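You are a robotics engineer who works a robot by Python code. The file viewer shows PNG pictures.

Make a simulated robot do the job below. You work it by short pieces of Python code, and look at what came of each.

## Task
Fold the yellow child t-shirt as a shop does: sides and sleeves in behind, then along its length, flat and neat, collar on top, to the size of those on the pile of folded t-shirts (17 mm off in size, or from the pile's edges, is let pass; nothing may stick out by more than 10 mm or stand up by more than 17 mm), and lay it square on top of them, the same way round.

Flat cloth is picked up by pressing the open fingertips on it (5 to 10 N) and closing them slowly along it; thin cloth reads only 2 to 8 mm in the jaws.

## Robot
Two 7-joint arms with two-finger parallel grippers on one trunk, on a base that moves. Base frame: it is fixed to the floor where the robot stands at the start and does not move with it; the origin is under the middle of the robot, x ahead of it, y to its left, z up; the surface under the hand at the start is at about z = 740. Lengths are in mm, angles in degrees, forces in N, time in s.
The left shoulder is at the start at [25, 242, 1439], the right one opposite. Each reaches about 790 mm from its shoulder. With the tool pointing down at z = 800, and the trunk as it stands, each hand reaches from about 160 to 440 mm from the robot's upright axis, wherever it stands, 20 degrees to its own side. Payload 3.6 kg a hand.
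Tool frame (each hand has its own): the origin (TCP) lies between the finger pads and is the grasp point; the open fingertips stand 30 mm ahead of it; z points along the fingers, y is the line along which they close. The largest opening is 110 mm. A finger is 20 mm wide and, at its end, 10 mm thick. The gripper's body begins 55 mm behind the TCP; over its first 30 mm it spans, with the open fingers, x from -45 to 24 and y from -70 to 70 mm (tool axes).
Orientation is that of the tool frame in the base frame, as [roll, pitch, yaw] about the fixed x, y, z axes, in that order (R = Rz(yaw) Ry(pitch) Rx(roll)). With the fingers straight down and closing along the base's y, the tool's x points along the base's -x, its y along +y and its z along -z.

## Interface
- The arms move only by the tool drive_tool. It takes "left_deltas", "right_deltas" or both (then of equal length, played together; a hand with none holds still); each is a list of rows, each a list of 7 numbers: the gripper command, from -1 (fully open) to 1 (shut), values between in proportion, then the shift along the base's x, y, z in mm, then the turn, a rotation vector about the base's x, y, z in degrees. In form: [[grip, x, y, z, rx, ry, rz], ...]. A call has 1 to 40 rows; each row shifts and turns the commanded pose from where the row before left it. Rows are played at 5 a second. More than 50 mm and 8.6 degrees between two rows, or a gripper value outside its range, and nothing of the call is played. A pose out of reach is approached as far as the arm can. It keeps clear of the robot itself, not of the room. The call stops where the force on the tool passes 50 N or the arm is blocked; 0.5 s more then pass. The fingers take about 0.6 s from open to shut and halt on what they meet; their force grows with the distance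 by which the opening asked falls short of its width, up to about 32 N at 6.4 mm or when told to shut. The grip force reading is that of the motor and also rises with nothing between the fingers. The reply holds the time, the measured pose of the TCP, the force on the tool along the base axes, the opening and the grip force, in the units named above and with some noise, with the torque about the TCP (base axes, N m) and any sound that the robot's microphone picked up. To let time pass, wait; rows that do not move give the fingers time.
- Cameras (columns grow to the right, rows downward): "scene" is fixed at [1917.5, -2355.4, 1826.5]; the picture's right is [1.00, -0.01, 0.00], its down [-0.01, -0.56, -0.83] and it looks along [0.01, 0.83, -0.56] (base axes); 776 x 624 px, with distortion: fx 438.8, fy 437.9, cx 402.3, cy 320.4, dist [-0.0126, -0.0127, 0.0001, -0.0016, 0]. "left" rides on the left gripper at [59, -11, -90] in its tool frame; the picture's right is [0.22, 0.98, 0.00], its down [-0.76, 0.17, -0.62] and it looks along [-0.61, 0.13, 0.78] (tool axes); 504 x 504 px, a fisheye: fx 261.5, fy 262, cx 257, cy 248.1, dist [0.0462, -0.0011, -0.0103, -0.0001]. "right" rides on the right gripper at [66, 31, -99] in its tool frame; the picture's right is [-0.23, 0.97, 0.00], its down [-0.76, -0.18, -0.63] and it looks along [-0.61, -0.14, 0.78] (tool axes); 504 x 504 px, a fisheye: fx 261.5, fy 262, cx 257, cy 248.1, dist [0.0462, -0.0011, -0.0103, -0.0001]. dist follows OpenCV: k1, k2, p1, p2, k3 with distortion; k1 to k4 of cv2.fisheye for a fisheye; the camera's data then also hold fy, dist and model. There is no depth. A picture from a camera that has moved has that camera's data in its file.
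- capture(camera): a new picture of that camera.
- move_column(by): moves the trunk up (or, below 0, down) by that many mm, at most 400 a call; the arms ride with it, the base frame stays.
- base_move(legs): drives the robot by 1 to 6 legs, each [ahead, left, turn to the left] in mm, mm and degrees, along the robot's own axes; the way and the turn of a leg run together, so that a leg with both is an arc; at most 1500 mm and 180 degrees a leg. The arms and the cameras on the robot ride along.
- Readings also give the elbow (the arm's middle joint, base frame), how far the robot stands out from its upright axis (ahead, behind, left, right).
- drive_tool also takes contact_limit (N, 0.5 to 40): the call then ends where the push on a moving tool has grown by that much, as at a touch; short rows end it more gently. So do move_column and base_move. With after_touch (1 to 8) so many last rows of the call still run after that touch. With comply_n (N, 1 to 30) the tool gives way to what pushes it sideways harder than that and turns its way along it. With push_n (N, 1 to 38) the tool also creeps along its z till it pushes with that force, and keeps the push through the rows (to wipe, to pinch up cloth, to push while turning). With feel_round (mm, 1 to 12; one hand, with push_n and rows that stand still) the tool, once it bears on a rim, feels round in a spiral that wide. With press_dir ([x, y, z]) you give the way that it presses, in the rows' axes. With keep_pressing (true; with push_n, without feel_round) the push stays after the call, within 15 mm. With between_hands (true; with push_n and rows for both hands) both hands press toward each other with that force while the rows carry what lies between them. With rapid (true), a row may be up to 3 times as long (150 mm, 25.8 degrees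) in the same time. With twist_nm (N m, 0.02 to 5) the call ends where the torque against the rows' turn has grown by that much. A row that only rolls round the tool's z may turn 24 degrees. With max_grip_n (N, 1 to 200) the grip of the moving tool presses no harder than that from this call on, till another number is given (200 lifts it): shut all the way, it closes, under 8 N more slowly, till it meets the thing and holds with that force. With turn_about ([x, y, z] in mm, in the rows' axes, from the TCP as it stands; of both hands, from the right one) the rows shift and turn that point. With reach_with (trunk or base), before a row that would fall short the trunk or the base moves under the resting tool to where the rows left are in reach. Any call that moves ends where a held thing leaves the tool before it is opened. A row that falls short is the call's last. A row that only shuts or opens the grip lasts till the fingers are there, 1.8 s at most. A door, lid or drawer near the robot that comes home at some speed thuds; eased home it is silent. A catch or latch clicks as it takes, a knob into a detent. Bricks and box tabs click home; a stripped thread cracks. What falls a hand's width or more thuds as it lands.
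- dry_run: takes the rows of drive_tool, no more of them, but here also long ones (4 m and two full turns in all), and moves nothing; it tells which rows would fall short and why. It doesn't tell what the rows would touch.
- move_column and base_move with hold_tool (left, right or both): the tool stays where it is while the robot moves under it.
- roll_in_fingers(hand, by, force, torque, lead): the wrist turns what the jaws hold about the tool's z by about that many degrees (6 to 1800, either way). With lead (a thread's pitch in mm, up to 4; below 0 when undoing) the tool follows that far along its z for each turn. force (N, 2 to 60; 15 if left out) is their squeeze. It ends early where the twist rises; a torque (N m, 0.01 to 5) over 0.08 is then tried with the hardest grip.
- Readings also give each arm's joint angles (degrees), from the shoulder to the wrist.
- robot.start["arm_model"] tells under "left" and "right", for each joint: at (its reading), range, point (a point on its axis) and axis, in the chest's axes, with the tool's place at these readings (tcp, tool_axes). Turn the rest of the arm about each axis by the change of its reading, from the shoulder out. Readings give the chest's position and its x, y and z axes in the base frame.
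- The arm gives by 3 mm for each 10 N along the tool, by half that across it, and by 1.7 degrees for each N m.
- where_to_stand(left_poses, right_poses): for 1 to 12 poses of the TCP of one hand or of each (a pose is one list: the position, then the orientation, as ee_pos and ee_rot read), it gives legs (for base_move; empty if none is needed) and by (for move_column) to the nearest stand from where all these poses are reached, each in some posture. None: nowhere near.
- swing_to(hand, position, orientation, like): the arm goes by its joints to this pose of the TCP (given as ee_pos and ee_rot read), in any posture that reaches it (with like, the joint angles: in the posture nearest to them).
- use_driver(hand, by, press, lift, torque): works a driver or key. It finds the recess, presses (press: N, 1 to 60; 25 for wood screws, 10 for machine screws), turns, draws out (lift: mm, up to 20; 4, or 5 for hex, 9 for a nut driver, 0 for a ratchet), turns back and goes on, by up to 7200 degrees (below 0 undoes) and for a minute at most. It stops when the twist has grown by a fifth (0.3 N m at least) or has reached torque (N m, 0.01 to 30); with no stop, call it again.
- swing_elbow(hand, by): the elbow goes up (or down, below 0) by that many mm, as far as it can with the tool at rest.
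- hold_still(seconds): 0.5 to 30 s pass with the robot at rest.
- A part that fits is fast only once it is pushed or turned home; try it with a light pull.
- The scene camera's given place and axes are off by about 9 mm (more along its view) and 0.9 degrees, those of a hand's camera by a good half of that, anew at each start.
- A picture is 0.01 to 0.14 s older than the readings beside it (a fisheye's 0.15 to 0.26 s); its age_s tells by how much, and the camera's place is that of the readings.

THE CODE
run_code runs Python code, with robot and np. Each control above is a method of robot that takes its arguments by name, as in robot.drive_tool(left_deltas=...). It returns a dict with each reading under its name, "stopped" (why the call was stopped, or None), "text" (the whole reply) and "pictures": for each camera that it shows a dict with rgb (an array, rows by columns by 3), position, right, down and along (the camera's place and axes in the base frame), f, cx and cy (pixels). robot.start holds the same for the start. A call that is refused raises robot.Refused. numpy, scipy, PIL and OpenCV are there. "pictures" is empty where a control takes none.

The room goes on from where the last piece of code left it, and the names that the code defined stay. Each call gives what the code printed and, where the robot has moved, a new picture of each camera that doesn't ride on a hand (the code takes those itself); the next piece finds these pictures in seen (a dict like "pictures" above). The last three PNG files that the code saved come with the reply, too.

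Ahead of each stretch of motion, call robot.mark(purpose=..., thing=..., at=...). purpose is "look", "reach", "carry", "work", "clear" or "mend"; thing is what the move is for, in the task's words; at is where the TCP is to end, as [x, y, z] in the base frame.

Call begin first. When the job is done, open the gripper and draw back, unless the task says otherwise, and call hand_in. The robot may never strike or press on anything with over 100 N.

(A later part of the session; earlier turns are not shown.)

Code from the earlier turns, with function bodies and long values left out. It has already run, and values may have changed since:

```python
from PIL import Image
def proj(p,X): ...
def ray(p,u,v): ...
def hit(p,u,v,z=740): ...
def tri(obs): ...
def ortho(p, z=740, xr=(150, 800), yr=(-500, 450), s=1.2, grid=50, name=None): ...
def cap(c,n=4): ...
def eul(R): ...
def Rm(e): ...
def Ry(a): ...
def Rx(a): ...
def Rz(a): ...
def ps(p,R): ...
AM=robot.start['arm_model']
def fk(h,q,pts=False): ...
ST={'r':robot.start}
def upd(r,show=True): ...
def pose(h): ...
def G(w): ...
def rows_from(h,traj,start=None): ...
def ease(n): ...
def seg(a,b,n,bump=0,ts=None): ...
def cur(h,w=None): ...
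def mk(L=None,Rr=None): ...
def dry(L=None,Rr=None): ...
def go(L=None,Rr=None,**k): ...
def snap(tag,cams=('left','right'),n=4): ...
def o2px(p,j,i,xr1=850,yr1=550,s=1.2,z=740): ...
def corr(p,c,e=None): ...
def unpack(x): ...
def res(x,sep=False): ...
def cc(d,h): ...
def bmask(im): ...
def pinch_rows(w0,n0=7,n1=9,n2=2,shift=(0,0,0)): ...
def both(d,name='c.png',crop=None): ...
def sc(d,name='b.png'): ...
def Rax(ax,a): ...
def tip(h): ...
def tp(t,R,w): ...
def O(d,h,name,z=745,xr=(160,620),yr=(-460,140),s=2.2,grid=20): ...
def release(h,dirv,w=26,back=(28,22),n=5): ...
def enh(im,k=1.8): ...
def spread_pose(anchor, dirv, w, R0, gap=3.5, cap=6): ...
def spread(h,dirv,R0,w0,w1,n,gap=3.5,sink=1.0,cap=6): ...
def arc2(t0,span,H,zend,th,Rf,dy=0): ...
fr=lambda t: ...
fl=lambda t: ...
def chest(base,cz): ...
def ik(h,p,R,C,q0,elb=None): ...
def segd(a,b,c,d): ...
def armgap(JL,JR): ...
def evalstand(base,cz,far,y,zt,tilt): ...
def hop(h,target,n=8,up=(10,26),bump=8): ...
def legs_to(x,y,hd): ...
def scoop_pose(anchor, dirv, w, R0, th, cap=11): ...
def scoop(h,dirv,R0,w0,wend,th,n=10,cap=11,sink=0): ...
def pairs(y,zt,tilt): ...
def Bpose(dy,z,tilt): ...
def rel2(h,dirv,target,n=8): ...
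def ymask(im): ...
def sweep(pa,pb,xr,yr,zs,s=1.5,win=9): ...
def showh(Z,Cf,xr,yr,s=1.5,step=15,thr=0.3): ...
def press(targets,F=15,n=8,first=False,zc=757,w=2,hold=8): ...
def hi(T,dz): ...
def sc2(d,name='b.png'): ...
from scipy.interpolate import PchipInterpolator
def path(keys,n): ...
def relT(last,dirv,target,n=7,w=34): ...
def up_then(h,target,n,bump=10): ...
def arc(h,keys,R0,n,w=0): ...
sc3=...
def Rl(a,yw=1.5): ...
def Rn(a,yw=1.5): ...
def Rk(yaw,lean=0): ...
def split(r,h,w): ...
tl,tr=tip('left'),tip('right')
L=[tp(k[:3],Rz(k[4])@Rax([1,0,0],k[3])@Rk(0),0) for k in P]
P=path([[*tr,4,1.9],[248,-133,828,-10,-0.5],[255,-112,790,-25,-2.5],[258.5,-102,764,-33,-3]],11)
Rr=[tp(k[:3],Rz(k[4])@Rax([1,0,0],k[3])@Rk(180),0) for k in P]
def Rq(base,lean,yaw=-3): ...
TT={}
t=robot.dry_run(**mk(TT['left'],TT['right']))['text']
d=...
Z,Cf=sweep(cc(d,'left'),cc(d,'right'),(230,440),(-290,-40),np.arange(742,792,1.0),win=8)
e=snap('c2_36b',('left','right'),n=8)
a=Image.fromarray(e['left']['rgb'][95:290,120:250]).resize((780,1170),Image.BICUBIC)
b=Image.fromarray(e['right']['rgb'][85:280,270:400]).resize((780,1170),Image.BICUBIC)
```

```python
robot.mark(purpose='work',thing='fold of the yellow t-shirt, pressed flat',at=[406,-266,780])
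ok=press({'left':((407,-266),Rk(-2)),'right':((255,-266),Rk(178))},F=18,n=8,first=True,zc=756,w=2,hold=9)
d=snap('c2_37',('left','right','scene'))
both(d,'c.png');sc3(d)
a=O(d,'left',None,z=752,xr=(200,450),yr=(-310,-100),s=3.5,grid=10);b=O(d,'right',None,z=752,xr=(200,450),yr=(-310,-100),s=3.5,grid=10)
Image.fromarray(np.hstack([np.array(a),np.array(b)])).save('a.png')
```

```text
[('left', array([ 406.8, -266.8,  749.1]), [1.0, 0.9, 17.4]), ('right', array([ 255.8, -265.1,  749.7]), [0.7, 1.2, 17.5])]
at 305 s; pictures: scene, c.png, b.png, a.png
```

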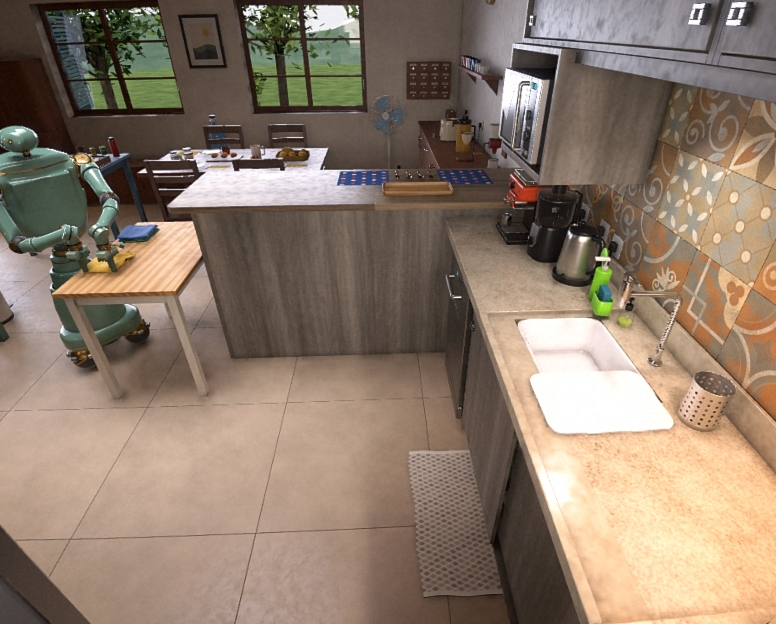

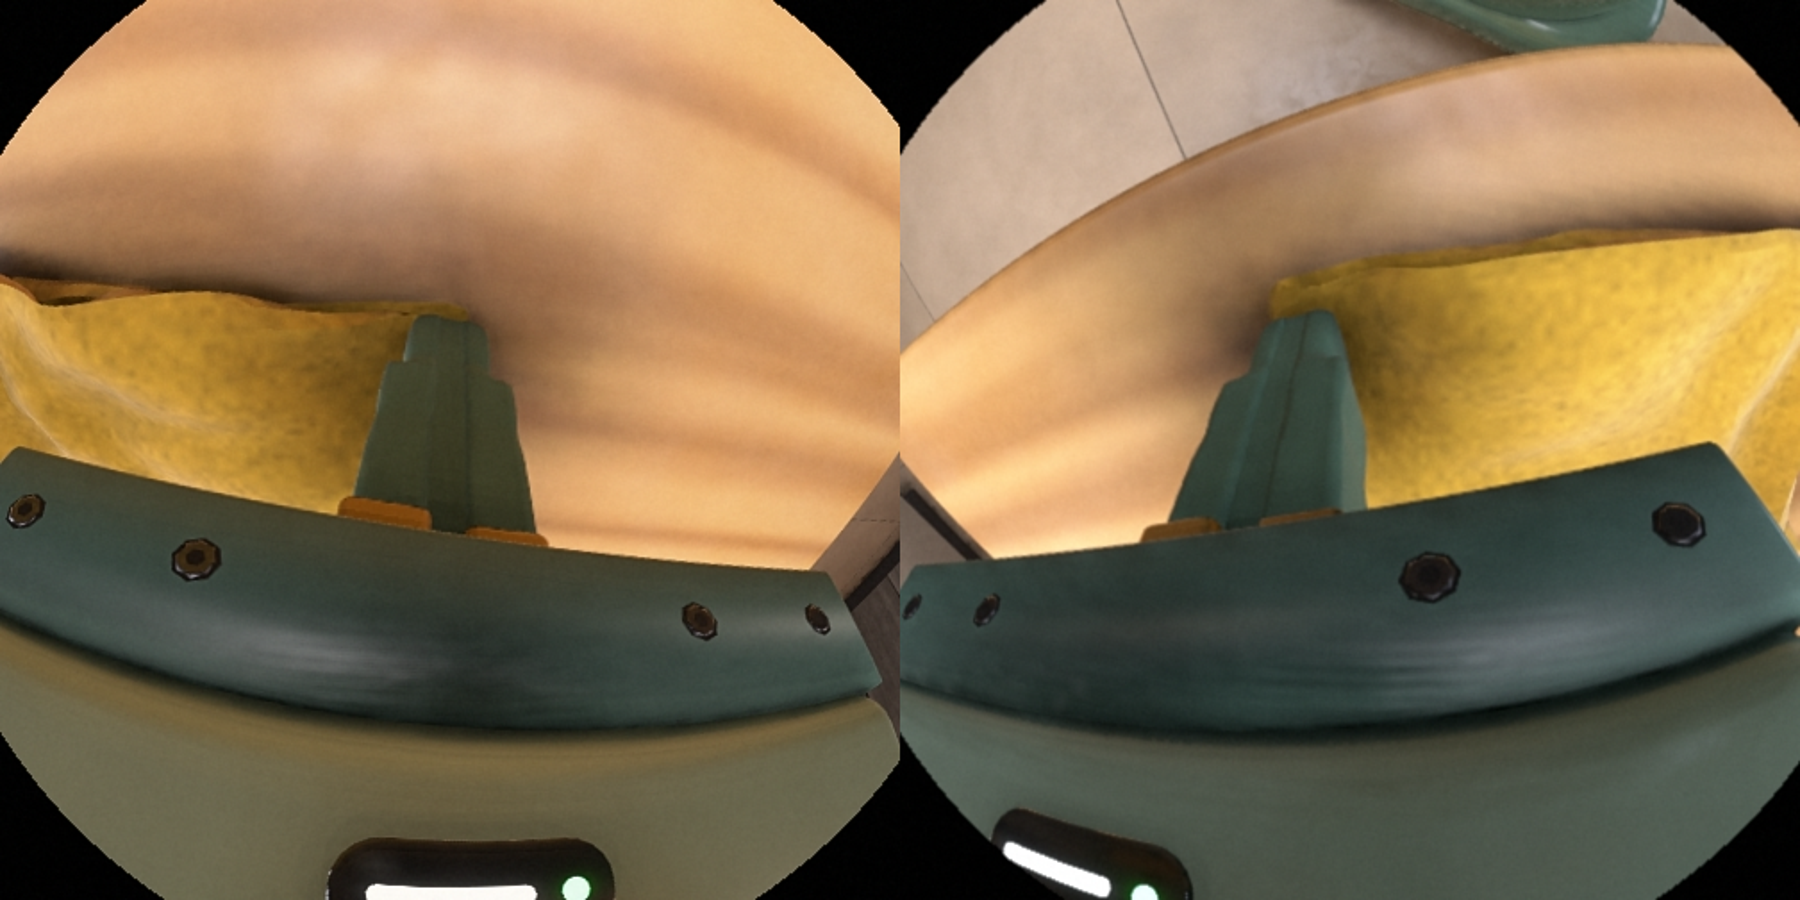

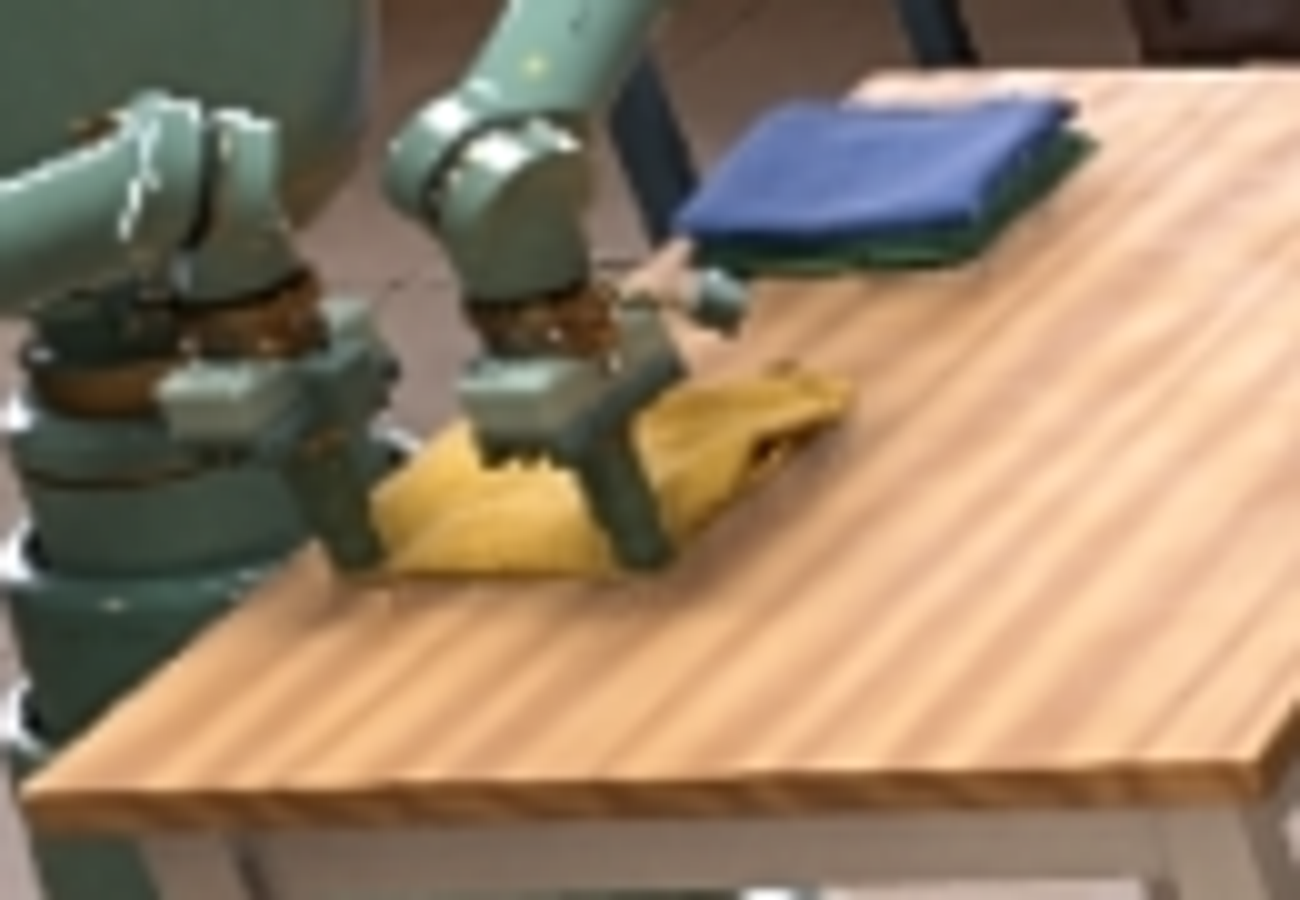

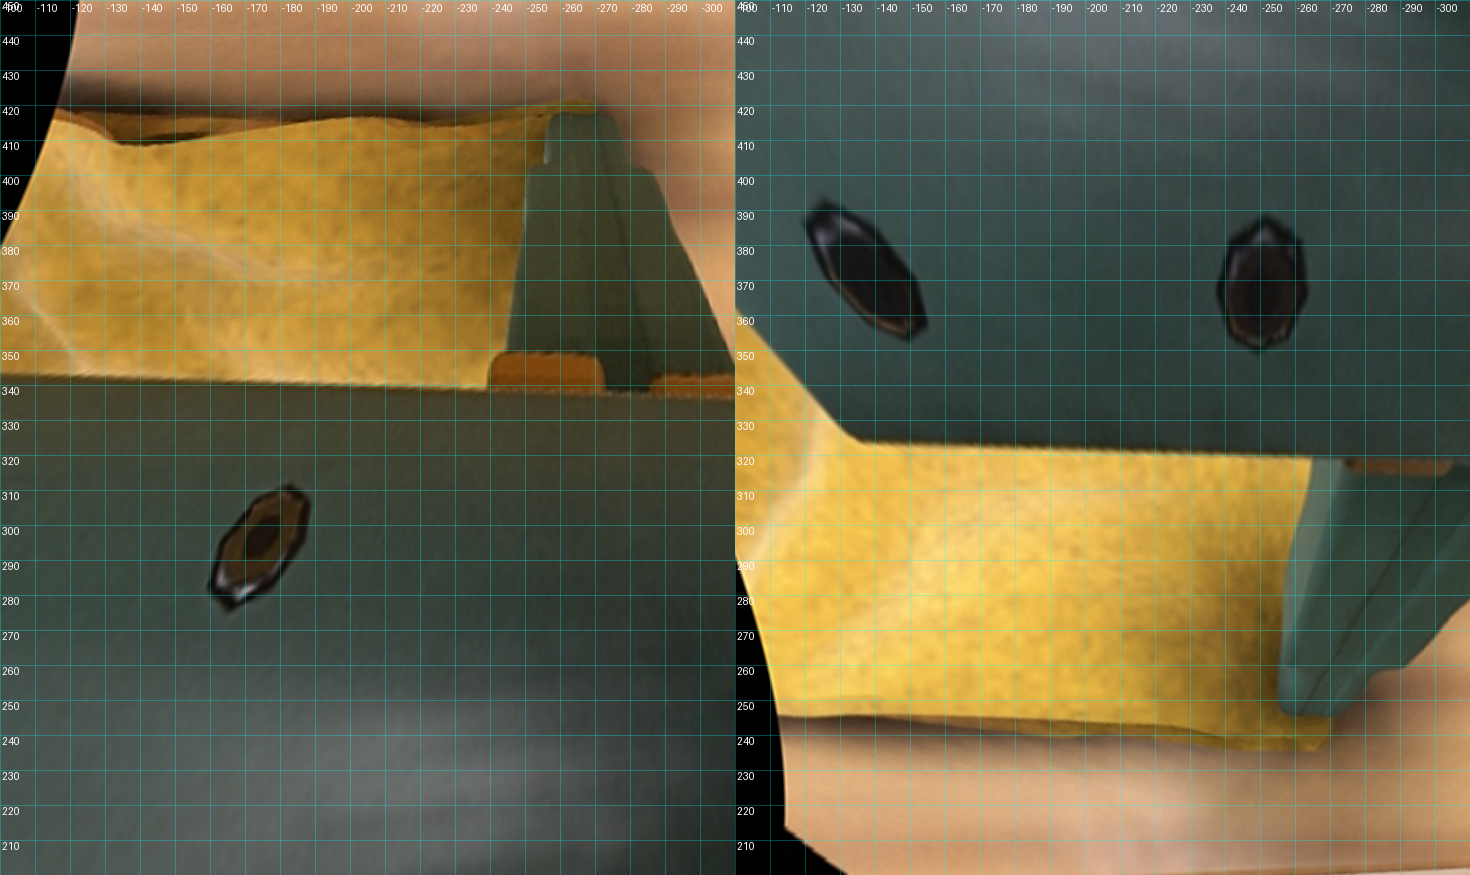

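```python
UP=Rz(8.3)
def W(u,v): return (UP@np.array([u,v,0.]))[:2]
def pair(c,phi,z,lean=0,half=73):
    # lean>0: wrists toward the direction phi-90 (at the end: toward the pile's collar)
    a=Rz(phi)@np.array([1,0,0.]);Rt=Rax(a,lean);c=np.array([c[0],c[1],z])
    return tp(c+a*half,Rt@Rk(phi),0),tp(c-a*half,Rt@Rk(phi+180),0)
print(pair((300,280),188.3,785,40)[0][0])
def ev(base,cz,P,ql,qr):
    C=chest(base,cz);l=ik('left',P[0][0],P[0][1],C,ql,25);r_=ik('right',P[1][0],P[1][1],C,qr,25)
    return l,r_
qr0=np.array([65,30,-80,85,-95,100,60.]);ql0=np.array([40,0,-55,95,-140,-145,-140.])
print(AM['left']['at'],AM['right']['at'])
for base in [(-100,270,28),(-100,270,36),(-90,300,30),(-80,320,36),(-100,230,40)]:
  for cz in (1260,1310):
    out=[]
    ql=np.array([45,5,-55,100,45,-140,30.]);qr=np.array([70,30,-80,90,95,110,-50.])
    for v,z,ln in [(105,985,0),(170,930,10),(225,840,28),(245,785,45)]:
        best=None
        P=pair(W(322,v),188.3,z,ln)
        C=chest(base,cz);res=[]
        for h,T,inits in [('left',P[0],[[45,5,-55,100,140,-145,140],[30,30,-60,100,90,-130,120],[50,10,-60,100,150,-150,150]]),('right',P[1],[[70,30,-80,90,95,110,-50],[60,10,-40,80,140,130,-20]])]:
            ss=[ik(h,T[0],T[1],C,np.array(q,float),25) for q in inits];ss.sort(key=lambda s:round(s[1]));res.append(ss[0])
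        out.append('v%d L%s e%.0f R%s e%.0f g%.0f'%(v,res[0][0].round().astype(int).tolist(),res[0][1],res[1][0].round().astype(int).tolist(),res[1][1],armgap(res[0][2],res[1][2])))
    print(base,cz);print('  '+'\n  '.join(out))
```

```text
[225.  288.5 808. ]
[29.42, 6.65, -58.73, 88.61, 69.53, -120.94, 100.46] [8.08, -6.84, 17.37, 97.29, 125.81, 127.71, 115.8]
(-100, 270, 28) 1260
  v105 L[79, -21, -90, 89, 107, -106, 123] e81 R[23, 46, -13, 126, 162, 162, -15] e28 g174
  v170 L[57, -20, -82, 86, 93, -118, 118] e0 R[42, 41, -45, 116, 161, 162, -1] e0 g139
  v225 L[33, -1, -68, 94, 73, -99, 83] e0 R[22, -15, -8, 89, 67, 162, -56] e0 g46
  v245 L[23, 4, -57, 85, 78, -78, 50] e0 R[35, -8, -33, 54, 87, 162, -27] e0 g104
(-100, 270, 28) 1310
  v105 L[65, -21, -90, 85, 97, -109, 120] e76 R[20, 42, -13, 120, 158, 162, -20] e0 g180
  v170 L[51, -19, -84, 80, 84, -111, 108] e0 R[20, -21, 13, 110, 70, 162, -79] e0 g26
  v225 L[28, -3, -66, 84, 67, -91, 72] e0 R[27, 4, -32, 78, 106, 159, -26] e0 g102
  v245 L[22, 2, -58, 71, 79, -70, 37] e0 R[45, -9, -54, 28, 140, 128, 12] e0 g124
(-100, 270, 36) 1260
  v105 L[75, -21, -90, 93, 103, -105, 118] e114 R[4, 48, 6, 132, 162, 162, -16] e32 g202
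  v170 L[64, -21, -90, 86, 95, -105, 110] e24 R[29, 49, -32, 123, 162, 162, 2] e2 g156
  v225 L[39, -7, -76, 87, 77, -93, 80] e0 R[17, -15, 1, 97, 63, 162, -60] e0 g37
  v245 L[27, -2, -62, 77, 81, -79, 46] e0 R[25, -9, -13, 67, 68, 162, -38] e0 g84
(-100, 270, 36) 1310
  v105 L[59, -21, -90, 89, 91, -110, 114] e106 R[4, 44, 4, 127, 160, 162, -19] e0 g209
  v170 L[54, -21, -90, 80, 86, -103, 103] e20 R[18, -21, 23, 117, 68, 162, -84] e0 g28
  v225 L[34, -8, -74, 77, 71, -86, 69] e0 R[17, 0, -13, 88, 88, 162, -39] e0 g82
  v245 L[31, -3, -72, 63, 88, -65, 33] e0 R[35, 2, -43, 49, 122, 146, 0] e0 g124
(-90, 300, 30) 1260
  v105 L[75, -21, -90, 92, 103, -105, 123] e111 R[10, 48, 0, 131, 162, 162, -19] e32 g192
  v170 L[64, -21, -90, 87, 94, -106, 117] e20 R[34, 48, -37, 123, 162, 162, -1] e0 g150
  v225 L[35, -5, -74, 91, 72, -95, 86] e0 R[16, -15, -4, 98, 64, 162, -61] e0 g35
  v245 L[25, 2, -65, 83, 76, -73, 52] e0 R[24, -9, -19, 68, 69, 162, -39] e0 g82
(-90, 300, 30) 1310
  v105 L[60, -21, -90, 88, 92, -109, 120] e105 R[9, 44, -2, 126, 159, 162, -22] e0 g201
  v170 L[54, -21, -90, 80, 85, -104, 110] e15 R[17, -21, 19, 117, 69, 162, -86] e0 g30
  v225 L[29, -6, -72, 82, 66, -88, 75] e0 R[17, 2, -19, 88, 90, 162, -39] e0 g82
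  v245 L[23, -1, -63, 70, 77, -67, 39] e0 R[35, 2, -49, 51, 123, 146, -1] e0 g123
(-80, 320, 36) 1260
  v105 L[67, -21, -90, 97, 97, -106, 121] e148 R[-11, 46, 22, 138, 162, 162, -23] e34 g188
  v170 L[57, -21, -90, 91, 89, -107, 114] e55 R[15, 54, -19, 132, 162, 162, 0] e0 g171
  v225 L[36, -11, -80, 86, 72, -93, 85] e0 R[9, -14, 3, 109, 62, 162, -65] e0 g27
  v245 L[23, -4, -66, 79, 74, -76, 50] e0 R[14, -9, -9, 82, 62, 162, -45] e0 g69
(-80, 320, 36) 1310
  v105 L[50, -21, -90, 93, 84, -113, 116] e138 R[-10, 43, 18, 132, 160, 162, -25] e0 g201
  v170 L[46, -21, -90, 85, 79, -106, 107] e47 R[6, 42, -14, 125, 146, 162, -13] e0 g168
  v225 L[32, -11, -80, 77, 67, -84, 75] e0 R[8, 0, -8, 99, 83, 162, -45] e0 g67
  v245 L[26, -6, -72, 65, 79, -64, 38] e0 R[21, 5, -32, 68, 97, 158, -19] e0 g113
(-100, 230, 40) 1260
  v105 L[75, -21, -90, 93, 105, -107, 115] e98 R[5, 48, 4, 133, 162, 162, -10] e33 g194
  v170 L[66, -21, -90, 85, 98, -106, 106] e10 R[31, 48, -33, 122, 162, 162, 6] e4 g149
  v225 L[39, -5, -73, 86, 80, -96, 74] e0 R[20, -17, 4, 94, 61, 162, -57] e0 g44
  v245 L[29, -2, -60, 74, 86, -84, 42] e0 R[29, -10, -11, 61, 69, 162, -34] e0 g92
(-100, 230, 40) 1310
  v105 L[60, -21, -90, 89, 93, -112, 112] e91 R[5, 45, 2, 128, 160, 162, -13] e0 g202
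  v170 L[56, -21, -90, 78, 89, -104, 98] e7 R[21, 39, -27, 116, 148, 162, -4] e0 g142
  v225 L[34, -7, -72, 76, 75, -89, 63] e0 R[19, -2, -11, 84, 86, 162, -37] e0 g86
  v245 L[29, -5, -63, 59, 88, -75, 28] e0 R[40, 1, -47, 41, 133, 141, 8] e0 g129
at 305 s; pictures: none, as the robot has not moved
```

```python
M_=np.diag([1.,-1,1])
def curC():
    r=ST['r'];return np.array(r['chest position'],float),np.array(r['chest axes'],float).T
def emul(base,cz,PP,mirror=False):
    c,CR=chest(base,cz);c0,CR0=curC();L=[];Rr=[]
    for Pl,Pr in PP:
        o=[]
        for p,R,w in (Pl,Pr):
            pt=CR.T@(p-c);Rt=CR.T@R
            if mirror: pt=M_@pt;Rt=M_@Rt@M_
            o.append((c0+CR0@pt,CR0@Rt,w))
        if mirror: o=o[::-1]
        L.append(o[0]);Rr.append(o[1])
    L=seg(hi(cur('left'),40),L[0],5)+L[1:];Rr=seg(hi(cur('right'),40),Rr[0],5)+Rr[1:]
    return robot.dry_run(**mk(L,Rr))['text']
print(chest(ST['r']['robot x, y, heading'],1194)[0],curC()[0],np.round(chest(ST['r']['robot x, y, heading'],1194)[1]-curC()[1],3))
def lay(leanE):
    K=path([[0,100,985,0],[0,150,945,leanE*0.15],[0,205,875,leanE*0.5],[0,235,815,leanE*0.85],[0,245,785,leanE]],10)
    return [pair(W(322,100),188.3,985,0)]+[pair(W(322,k[1]),188.3,k[2],k[3]) for k in K]
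import re
def short(t): return 'ok' if t.startswith('every') else ' | '.join(re.sub(r'; (another|the last|with reach|a shift).*','',x)[:150] for x in t.replace('right hand','\nright hand').split('\n') if x.strip())
for base in [(-110,150,36),(-110,190,30),(-110,190,38),(-110,230,22),(-110,230,30),(-130,230,30),(-130,270,20)]:
    for cz in (1300,):
        print(base,cz,short(emul(base,cz,lay(40),True)))
```

```text
[ -20.3    8.2 1194. ] [ -22.6    8.9 1194.2] [[-0.  0.  0.]
 [-0. -0. -0.]
 [-0.  0. -0.]]
(-110, 150, 36) 1300 left hand would fall short: row 14, 15 (row 14: the arm would meet the other arm; short by 14.0 mm and 2.0 degrees | right hand would fall short: row 4, 5, 6, 7, 8, 9, 11, 12, 13, 14 (row 4: the arm would meet the robot's body; short by 24.0 mm and 1.0 degrees
(-110, 190, 30) 1300 left hand would fall short: row 13, 15 (row 13: the arm would meet the other arm; short by 15.0 mm and 3.0 degrees | right hand would fall short: row 4, 5, 6, 7, 8, 9, 10, 11, 12, 13 (row 4: the arm would meet the robot's body; short by 37.0 mm and 1.0 degrees
(-110, 190, 38) 1300 right hand would fall short: row 4, 5, 6, 7, 8, 9, 10, 11, 12, 13, 14, 15 (row 4: the arm would meet the robot's body; short by 71.0 mm and 1.0 degree
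(-110, 230, 22) 1300 left hand would fall short: row 14, 15 (row 14: the arm is stretched; short by 3.0 mm and 1.0 degrees | right hand would fall short: row 4, 5, 6, 7, 8, 9, 10, 11, 12 (row 4: the arm would meet the robot's body; short by 48.0 mm and 3.0 degrees
(-110, 230, 30) 1300 left hand would fall short: row 14 (row 14: the arm would meet the other arm; short by 17.0 mm and 3.0 degrees | right hand would fall short: row 4, 5, 6, 7, 8, 9, 10, 11, 12, 13, 14, 15 (row 4: the arm would meet the robot's body; short by 71.0 mm and 2.0 degree
(-130, 230, 30) 1300 left hand would fall short: row 14, 15 (row 14: the arm would meet the other arm; short by 21.0 mm and 4.0 degrees | right hand would fall short: row 4, 5, 6, 7, 8, 9, 10, 11, 12, 13, 14, 15 (row 4: the arm would meet the robot's body; short by 81.0 mm and 2.0 degree
(-130, 270, 20) 1300 left hand would fall short: row 15 (row 15: the arm is stretched; short by 13.0 mm and 2.0 degrees | right hand would fall short: row 4, 5, 6, 7, 8, 9, 10, 11, 12, 15 (row 4: the arm would meet the robot's body; short by 76.0 mm and 5.0 degrees
at 305 s; pictures: scene
```

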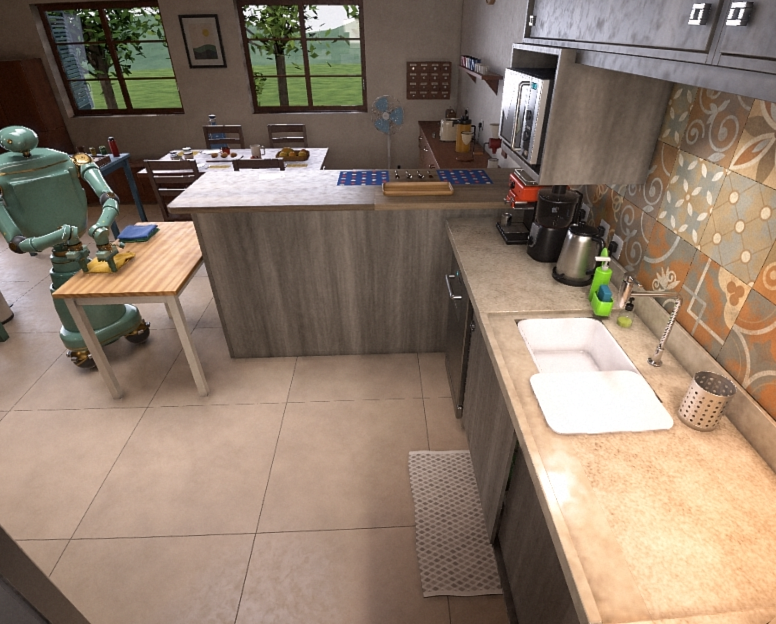

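```python
def short(t):
    if t.startswith('every'): return 'OK'
    o=[]
    for m in re.finditer(r'(left|right) hand would fall short: row ([\d, ]+) \(row \d+: ([^;]*); short by ([\d.]+) mm',t):
        o.append('%s[%s] %s %s'%(m[1][0],m[2].replace(' ',''),m[3][-22:],m[4]))
    return ' | '.join(o)
for lean in (30,):
  for base in [(-110,60,36),(-110,60,46),(-110,100,30),(-110,100,38),(-110,100,46),(-110,130,24),(-110,130,30),(-140,130,30),(-140,130,38),(-140,160,24),(-140,160,30),(-160,190,24)]:
    print(lean,base,short(emul(base,1300,lay(lean),True)))
```

```text
30 (-110, 60, 36) l[13,14,15] the arm is stretched 19.0 | r[14,15]  meet the robot's body 15.0
30 (-110, 60, 46) l[14,15] the arm is stretched 9.0 | r[5,6,7,11,12,13,14,15]  meet the robot's body 45.0
30 (-110, 100, 30) l[13,14,15] the arm is stretched 12.0 | r[14,15]  meet the robot's body 16.0
30 (-110, 100, 38) l[14,15] the arm is stretched 8.0 | r[5,6,7,13,14,15]  meet the robot's body 33.0
30 (-110, 100, 46) l[15] uld meet the other arm 7.0 | r[4,5,6,7,8,9,10,11,12,13,14,15]  meet the robot's body 27.0
30 (-110, 130, 24) l[13,14,15] (1 is at the shoulder) 11.0 | r[14,15]  meet the robot's body 13.0
30 (-110, 130, 30) l[14,15] the arm is stretched 16.0 | r[5,6,13,14,15]  meet the robot's body 30.0
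30 (-140, 130, 30) l[13,14,15] the arm is stretched 6.0 | r[5,6,7,13,14,15]  meet the robot's body 41.0
30 (-140, 130, 38) l[14,15] uld meet the other arm 6.0 | r[4,5,6,7,8,9,10,11,12,13,14]  meet the robot's body 33.0
30 (-140, 160, 24) l[13,14,15] the arm is stretched 7.0 | r[5,6,7,8,13,14,15]  meet the robot's body 40.0
30 (-140, 160, 30) l[14,15] the arm is stretched 12.0 | r[4,5,6,7,8,9,10,11,12,13,14]  meet the robot's body 20.0
30 (-160, 190, 24) l[14,15] the arm is stretched 22.0 | r[4,5,6,7,8,9,10,11,12]  meet the robot's body 30.0
at 305 s; pictures: scene
```

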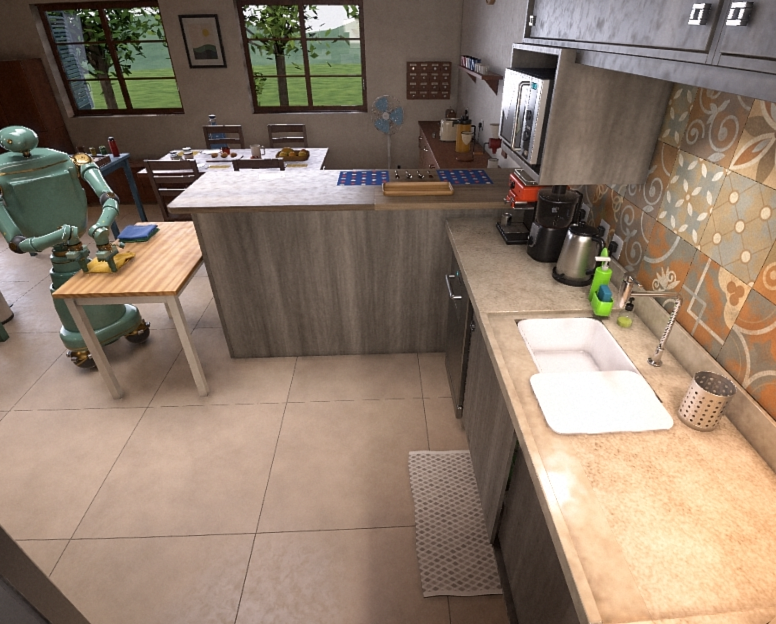

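```python
def lay(leanE,zt=960):
    K=path([[0,97,zt,0],[0,150,930,leanE*0.1],[0,208,880,leanE*0.35],[0,243,820,leanE*0.8],[0,253,785,leanE]],10)
    return [pair(W(322,97),188.3,zt,0)]+[pair(W(322,k[1]),188.3,k[2],k[3]) for k in K]
for cz in (1260,1235):
  for base in [(-110,100,30),(-110,100,36),(-80,100,30),(-80,100,36),(-80,130,24),(-80,130,30),(-110,130,28),(-60,110,26),(-60,70,36),(-60,150,18)]:
    print(cz,base,short(emul(base,cz,lay(30),True)))
```

```text
1260 (-110, 100, 30) l[14,15] the arm is stretched 19.0
1260 (-110, 100, 36) l[15] the arm is stretched 14.0 | r[5,15]  meet the robot's body 22.0
1260 (-80, 100, 30) l[14,15] (1 is at the shoulder) 6.0 | r[5] (1 is at the shoulder) 10.0
1260 (-80, 100, 36) l[15] the arm is stretched 3.0
1260 (-80, 130, 24) l[14,15] (1 is at the shoulder) 5.0 | r[5,6,7] (1 is at the shoulder) 39.0
1260 (-80, 130, 30) r[5] (1 is at the shoulder) 12.0
1260 (-110, 130, 28) l[14,15] the arm is stretched 4.0 | r[5,15]  meet the robot's body 10.0
1260 (-60, 110, 26) l[14,15] (1 is at the shoulder) 6.0 | r[4,5,6,7] (1 is at the shoulder) 9.0
1260 (-60, 70, 36) l[15] the arm is stretched 19.0
1260 (-60, 150, 18) l[14,15] (1 is at the shoulder) 6.0 | r[4,5,6,7,8] (1 is at the shoulder) 31.0
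1235 (-110, 100, 30) l[14,15] the arm is stretched 6.0
1235 (-110, 100, 36) OK
1235 (-80, 100, 30) l[15] (1 is at the shoulder) 9.0 | r[5,6,7] (1 is at the shoulder) 41.0
1235 (-80, 100, 36) r[5] (1 is at the shoulder) 12.0
1235 (-80, 130, 24) l[15] (1 is at the shoulder) 9.0 | r[4,5,6,7,8] (1 is at the shoulder) 24.0
1235 (-80, 130, 30) r[4,5,6,7] (1 is at the shoulder) 6.0
1235 (-110, 130, 28) l[15] (1 is at the shoulder) 7.0 | r[5,6] (1 is at the shoulder) 16.0
1235 (-60, 110, 26) l[15] (1 is at the shoulder) 10.0 | r[4,5,6,7,8] (1 is at the shoulder) 29.0
1235 (-60, 70, 36) l[15] (1 is at the shoulder) 4.0 | r[5,6] (1 is at the shoulder) 30.0
1235 (-60, 150, 18) l[15] (1 is at the shoulder) 11.0 | r[4,5,6,7,8,9] (1 is at the shoulder) 48.0
at 305 s; pictures: scene
```

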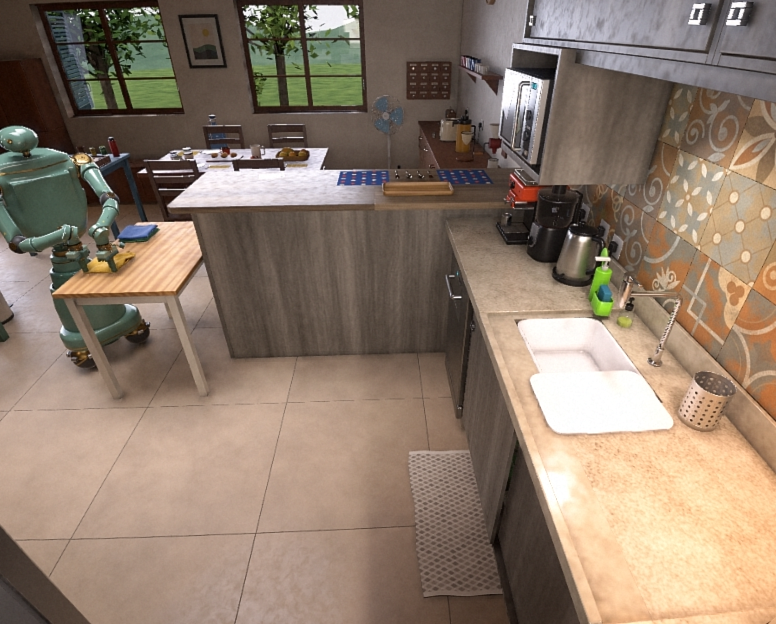

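```python
def emul2(base,cz,PP,n0=5):
    c,CR=chest(base,cz);c0,CR0=curC();L=[];Rr=[]
    for Pl,Pr in PP:
        o=[(c0+CR0@CR.T@(p-c),CR0@CR.T@R,w) for p,R,w in (Pl,Pr)]
        L.append(o[0]);Rr.append(o[1])
    L=seg(hi(cur('left'),40),L[0],n0)+L[1:];Rr=seg(hi(cur('right'),40),Rr[0],n0)+Rr[1:]
    return robot.dry_run(**mk(L,Rr))['text']
def turnpath(base,ab=(370,-205),rel=152,z=965,n=26):
    e=np.array(base[:2])+(Rz(base[2])@np.array([*ab,0.]))[:2];phe=base[2]+rel
    K=np.array([[338,-103,750,-3,-11],[336,-125,830,-3,-4],[330,-180,915,10,0],[310,-225,z-15,50,0],[(300+e[0])/2,(-240+e[1])/2,z-8,95,0],[e[0],e[1],z,phe,0]])
    s=np.array([0,0.14,0.3,0.52,0.76,1]);P=PchipInterpolator(s,K,axis=0)(np.arange(0,n+1)/n)
    return [pair(k[:2],k[3],k[2],k[4]) for k in P]
for base,cz in [((-75,70,-20),1290),((-75,70,-20),1260),((-90,70,-24),1290),((-60,60,-24),1290),((-61,38,-36.6),1290)]:
    print(base,cz,short(emul2(base,cz,turnpath(base),3)))
```

```text
(-75, 70, -20) 1290 OK
(-75, 70, -20) 1260 OK
(-90, 70, -24) 1290 OK
(-60, 60, -24) 1290 OK
(-61, 38, -36.6) 1290 r[3,4]  meet the robot's body 44.0
at 305 s; pictures: scene
```

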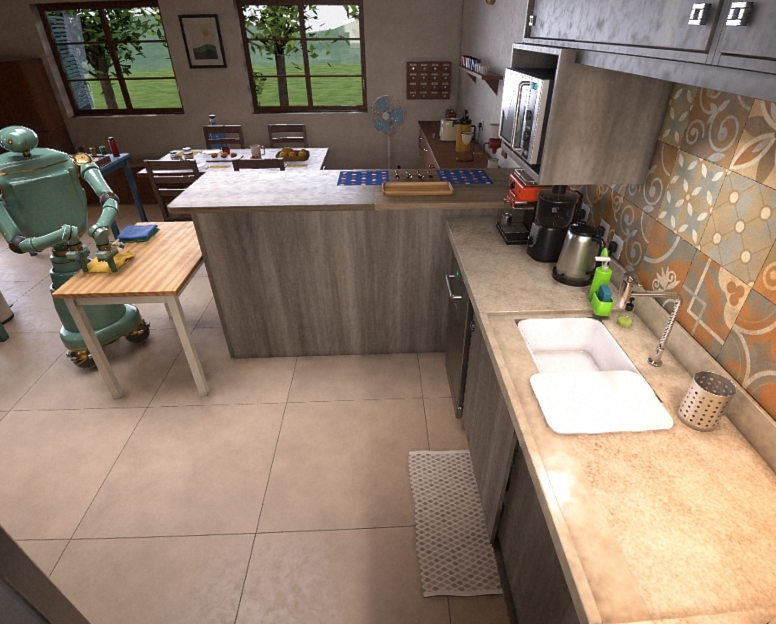

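```python
a_=short(emul2((-75,70,-20),1248,turnpath((-75,70,-20),z=960),3));print(a_)
for b in [(-100,105,36),(-105,100,36),(-95,110,35),(-105,115,34)]: print(b,short(emul(b,1248,lay(30),True)))
if a_=='OK':
    robot.mark(purpose='reach',thing='collar end of the folded yellow t-shirt',at=[411,-88,850])
    L=seg(cur('left',2),hi(cur('left',14),34),3);Rr=seg(cur('right',2),hi(cur('right',14),34),3)
    upd(robot.drive_tool(**mk(L,Rr)),False)
    upd(robot.move_column(by=54),False)
    upd(robot.base_move(legs=legs_to(-75,70,-20)))
    d=snap('c2_38',('left','right','scene'))
    both(d,'c.png');sc3(d)
    a=O(d,'left',None,z=756,xr=(200,450),yr=(-310,0),s=2.8,grid=10);b=O(d,'right',None,z=756,xr=(200,450),yr=(-310,0),s=2.8,grid=10)
    Image.fromarray(np.hstack([np.array(a),np.array(b)])).save('a.png')
```

```text
OK
(-100, 105, 36) r[5,15]  meet the robot's body 21.0
(-105, 100, 36) l[15] the arm is stretched 5.0 | r[5,15]  meet the robot's body 19.0
(-95, 110, 35) r[5,15]  meet the robot's body 11.0
(-105, 115, 34) r[5,15]  meet the robot's body 22.0
stopped: None
left [460.4 -88.2 859.1] [179.8  -0.2  14.6] F [-0.9 -0.1  0.3] w 14.3 gf 0.1 q [  62.   -4.  -56.   44.   75. -105.  -74.]
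right [ 315.1 -131.9  859.7] [-179.9    0.2 -165.1] F [ 0.5  0.4 -0.2] w 14.0 gf 0.0 q [ 33.   2. -39.  90. 144. 141. 132.]
base [-77.1, 69.2, -19.1] chest [-42.3, 54.9, 1248.4] t 309.2
at 309 s; pictures: scene, c.png, b.png, a.png
```

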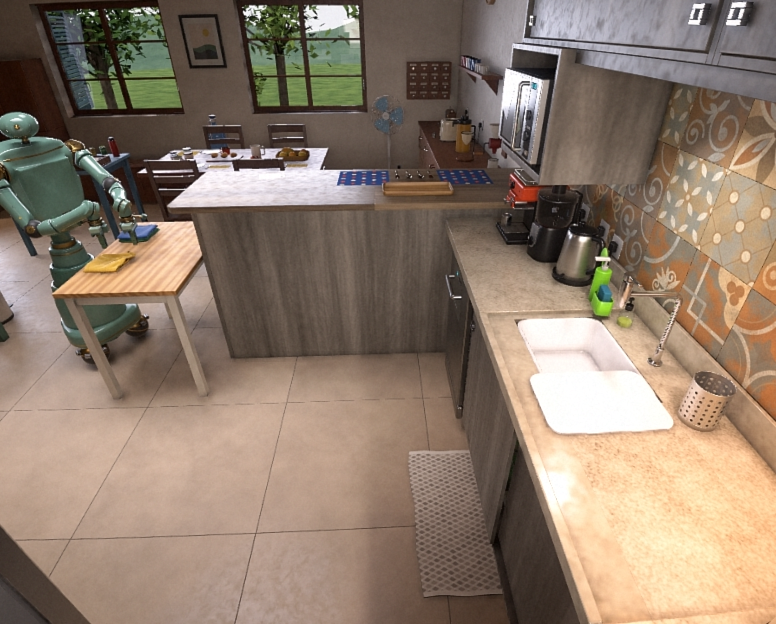

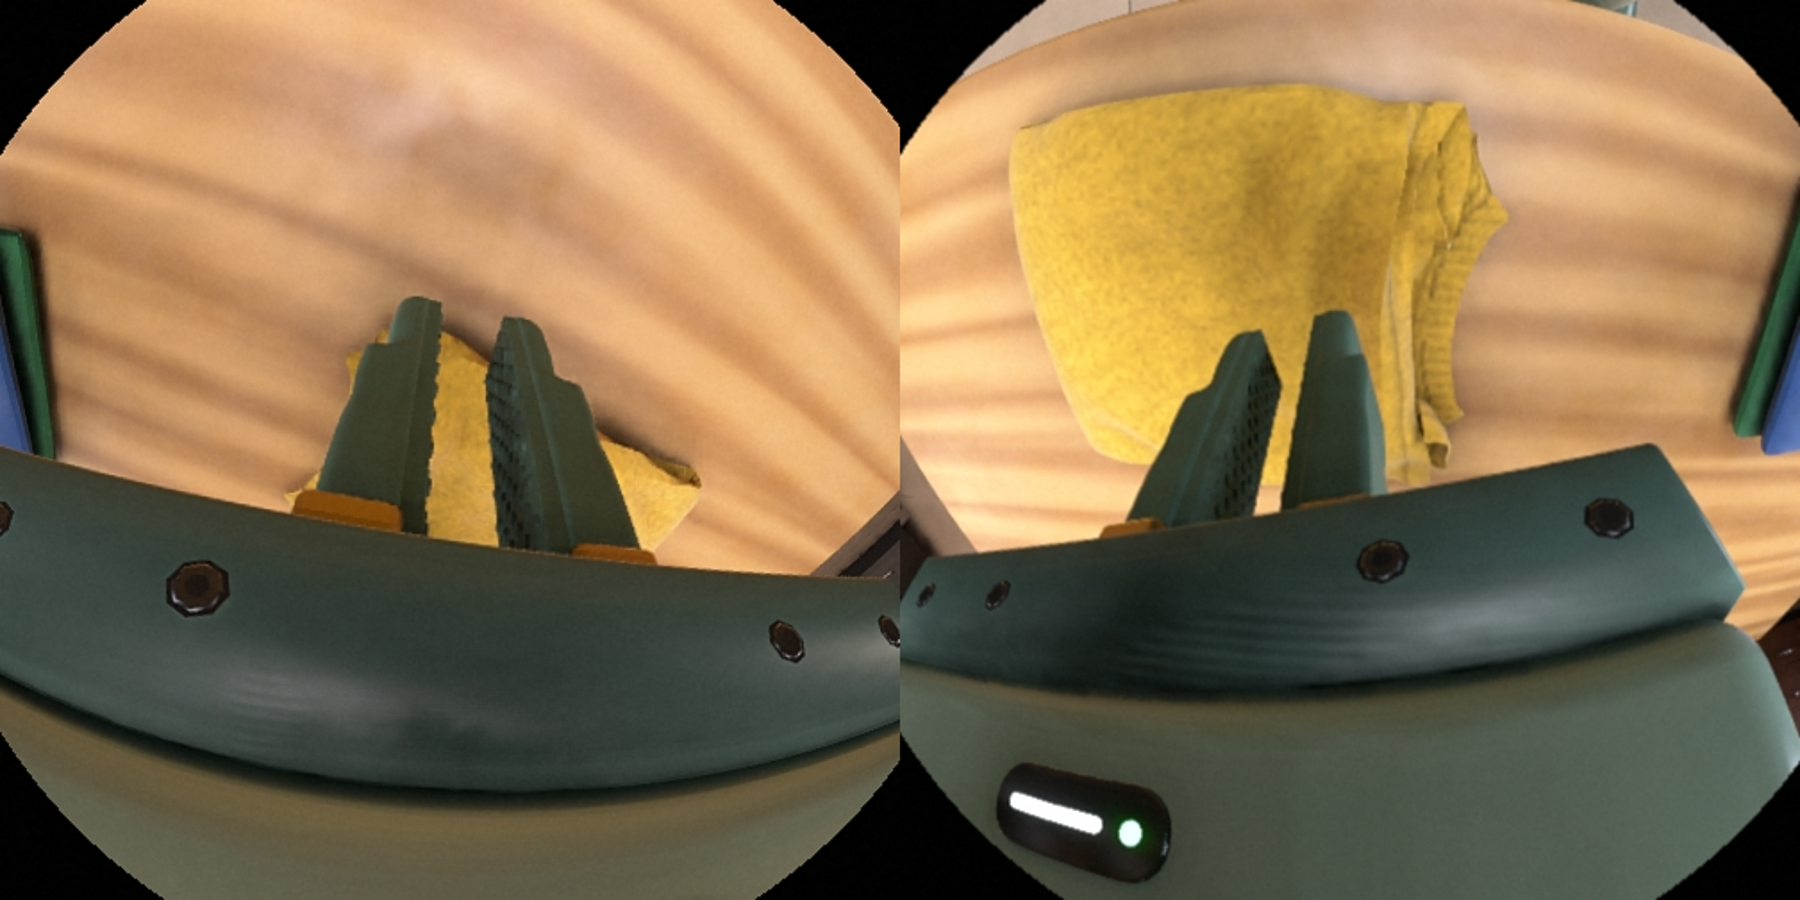

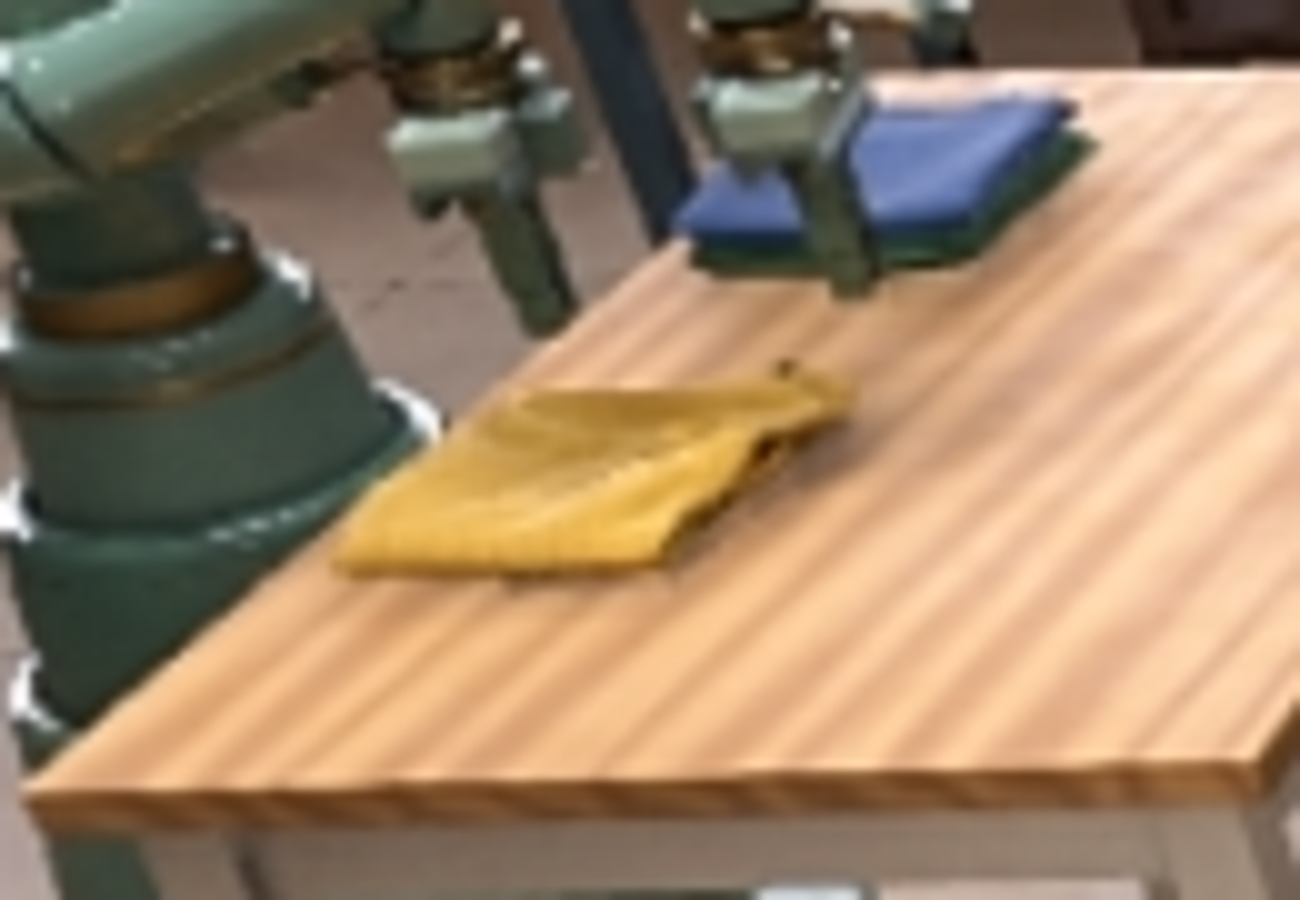

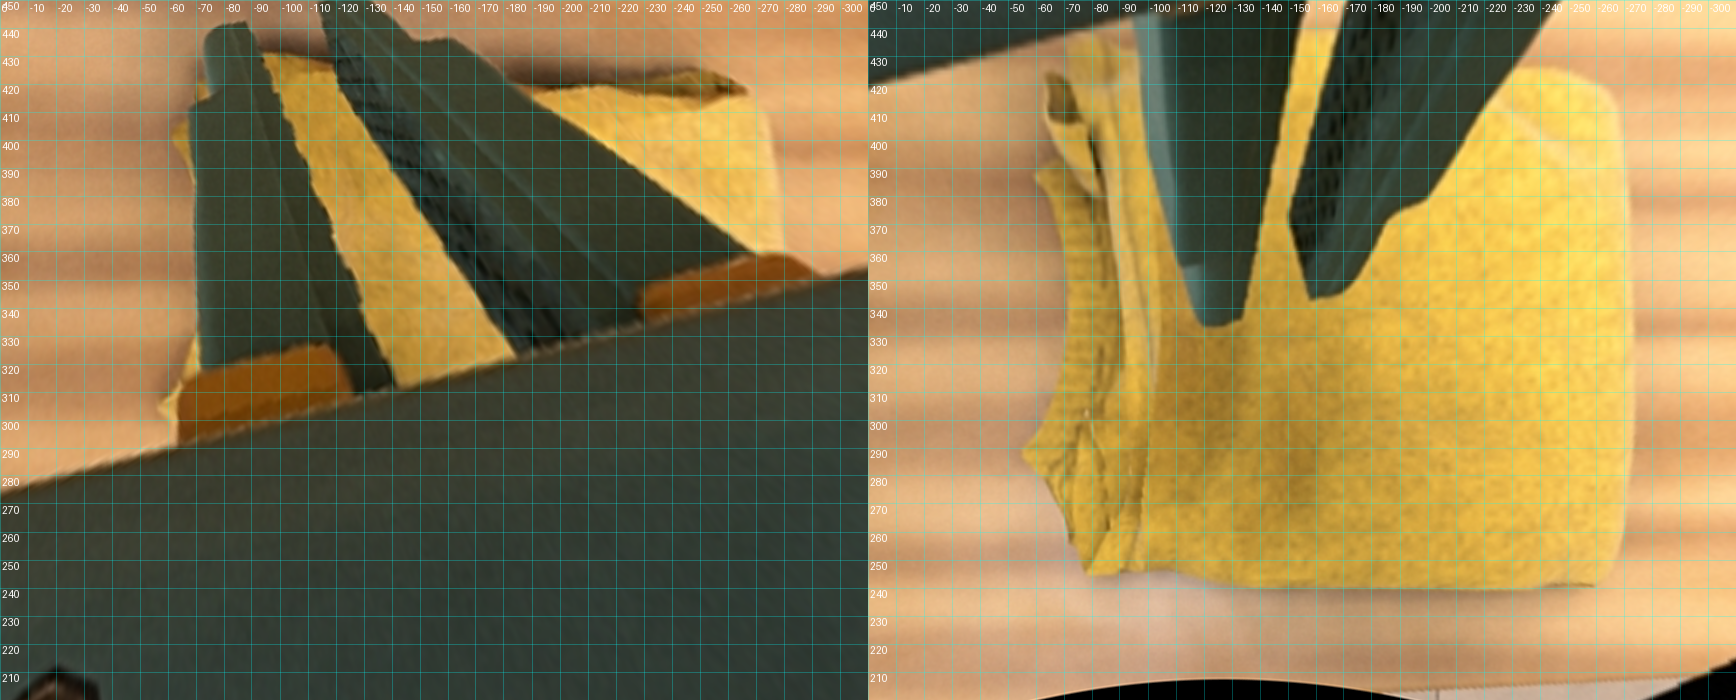

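```python
RFd=Rk(-3);RNd=Rk(177);dG=Rz(-3)@np.array([0,1.,0])
TL=scoop_pose([411,-102,752.5],dG,44,RFd,6.5);TR=scoop_pose([263,-101,752.5],dG,44,RNd,6.5)
L=seg(cur('left'),hi(TL,36),7)+[hi(TL,22),hi(TL,12),hi(TL,5),TL];Rr=seg(cur('right'),hi(TR,36),7)+[hi(TR,22),hi(TR,12),hi(TR,5),TR]
t=robot.dry_run(**mk(L+[scoop_pose([411,-102,749],dG,8,RFd,6.5,14)],Rr+[scoop_pose([263,-101,749],dG,8,RNd,6.5,14)]))['text'];print(t)
if t.startswith('every'):
    robot.mark(purpose='reach',thing='collar end of the folded yellow t-shirt',at=[float(v) for v in TL[0]])
    upd(robot.drive_tool(**mk(L[:7],Rr[:7])))
    d=snap('c2_39',('left','right'))
    both(d,'c.png',crop=(70,330,90,420))
    a=O(d,'left',None,z=750,xr=(350,460),yr=(-150,-20),s=6,grid=10);b=O(d,'right',None,z=750,xr=(220,330),yr=(-150,-20),s=6,grid=10)
    Image.fromarray(np.hstack([np.array(a),np.array(b)])).save('a.png')
```

```text
every row is in reach
stopped: None
left [411.8 -76.1 816.3] [172.7   0.1  -2.8] F [-0.2 -0.1  0.2] w 44.2 gf 0.0 q [ 51.   5. -58.  63.  73. -98. -88.]
right [263.4 -74.1 815.5] [-172.7    0.2  176.7] F [ 0.4  0.3 -0.3] w 44.0 gf 0.0 q [ 21.  -4. -44.  92. 127. 140. 153.]
base [-77.0, 69.3, -19.2] chest [-42.6, 56.7, 1248.6] t 311.0
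at 311 s; pictures: scene, c.png, a.png
```

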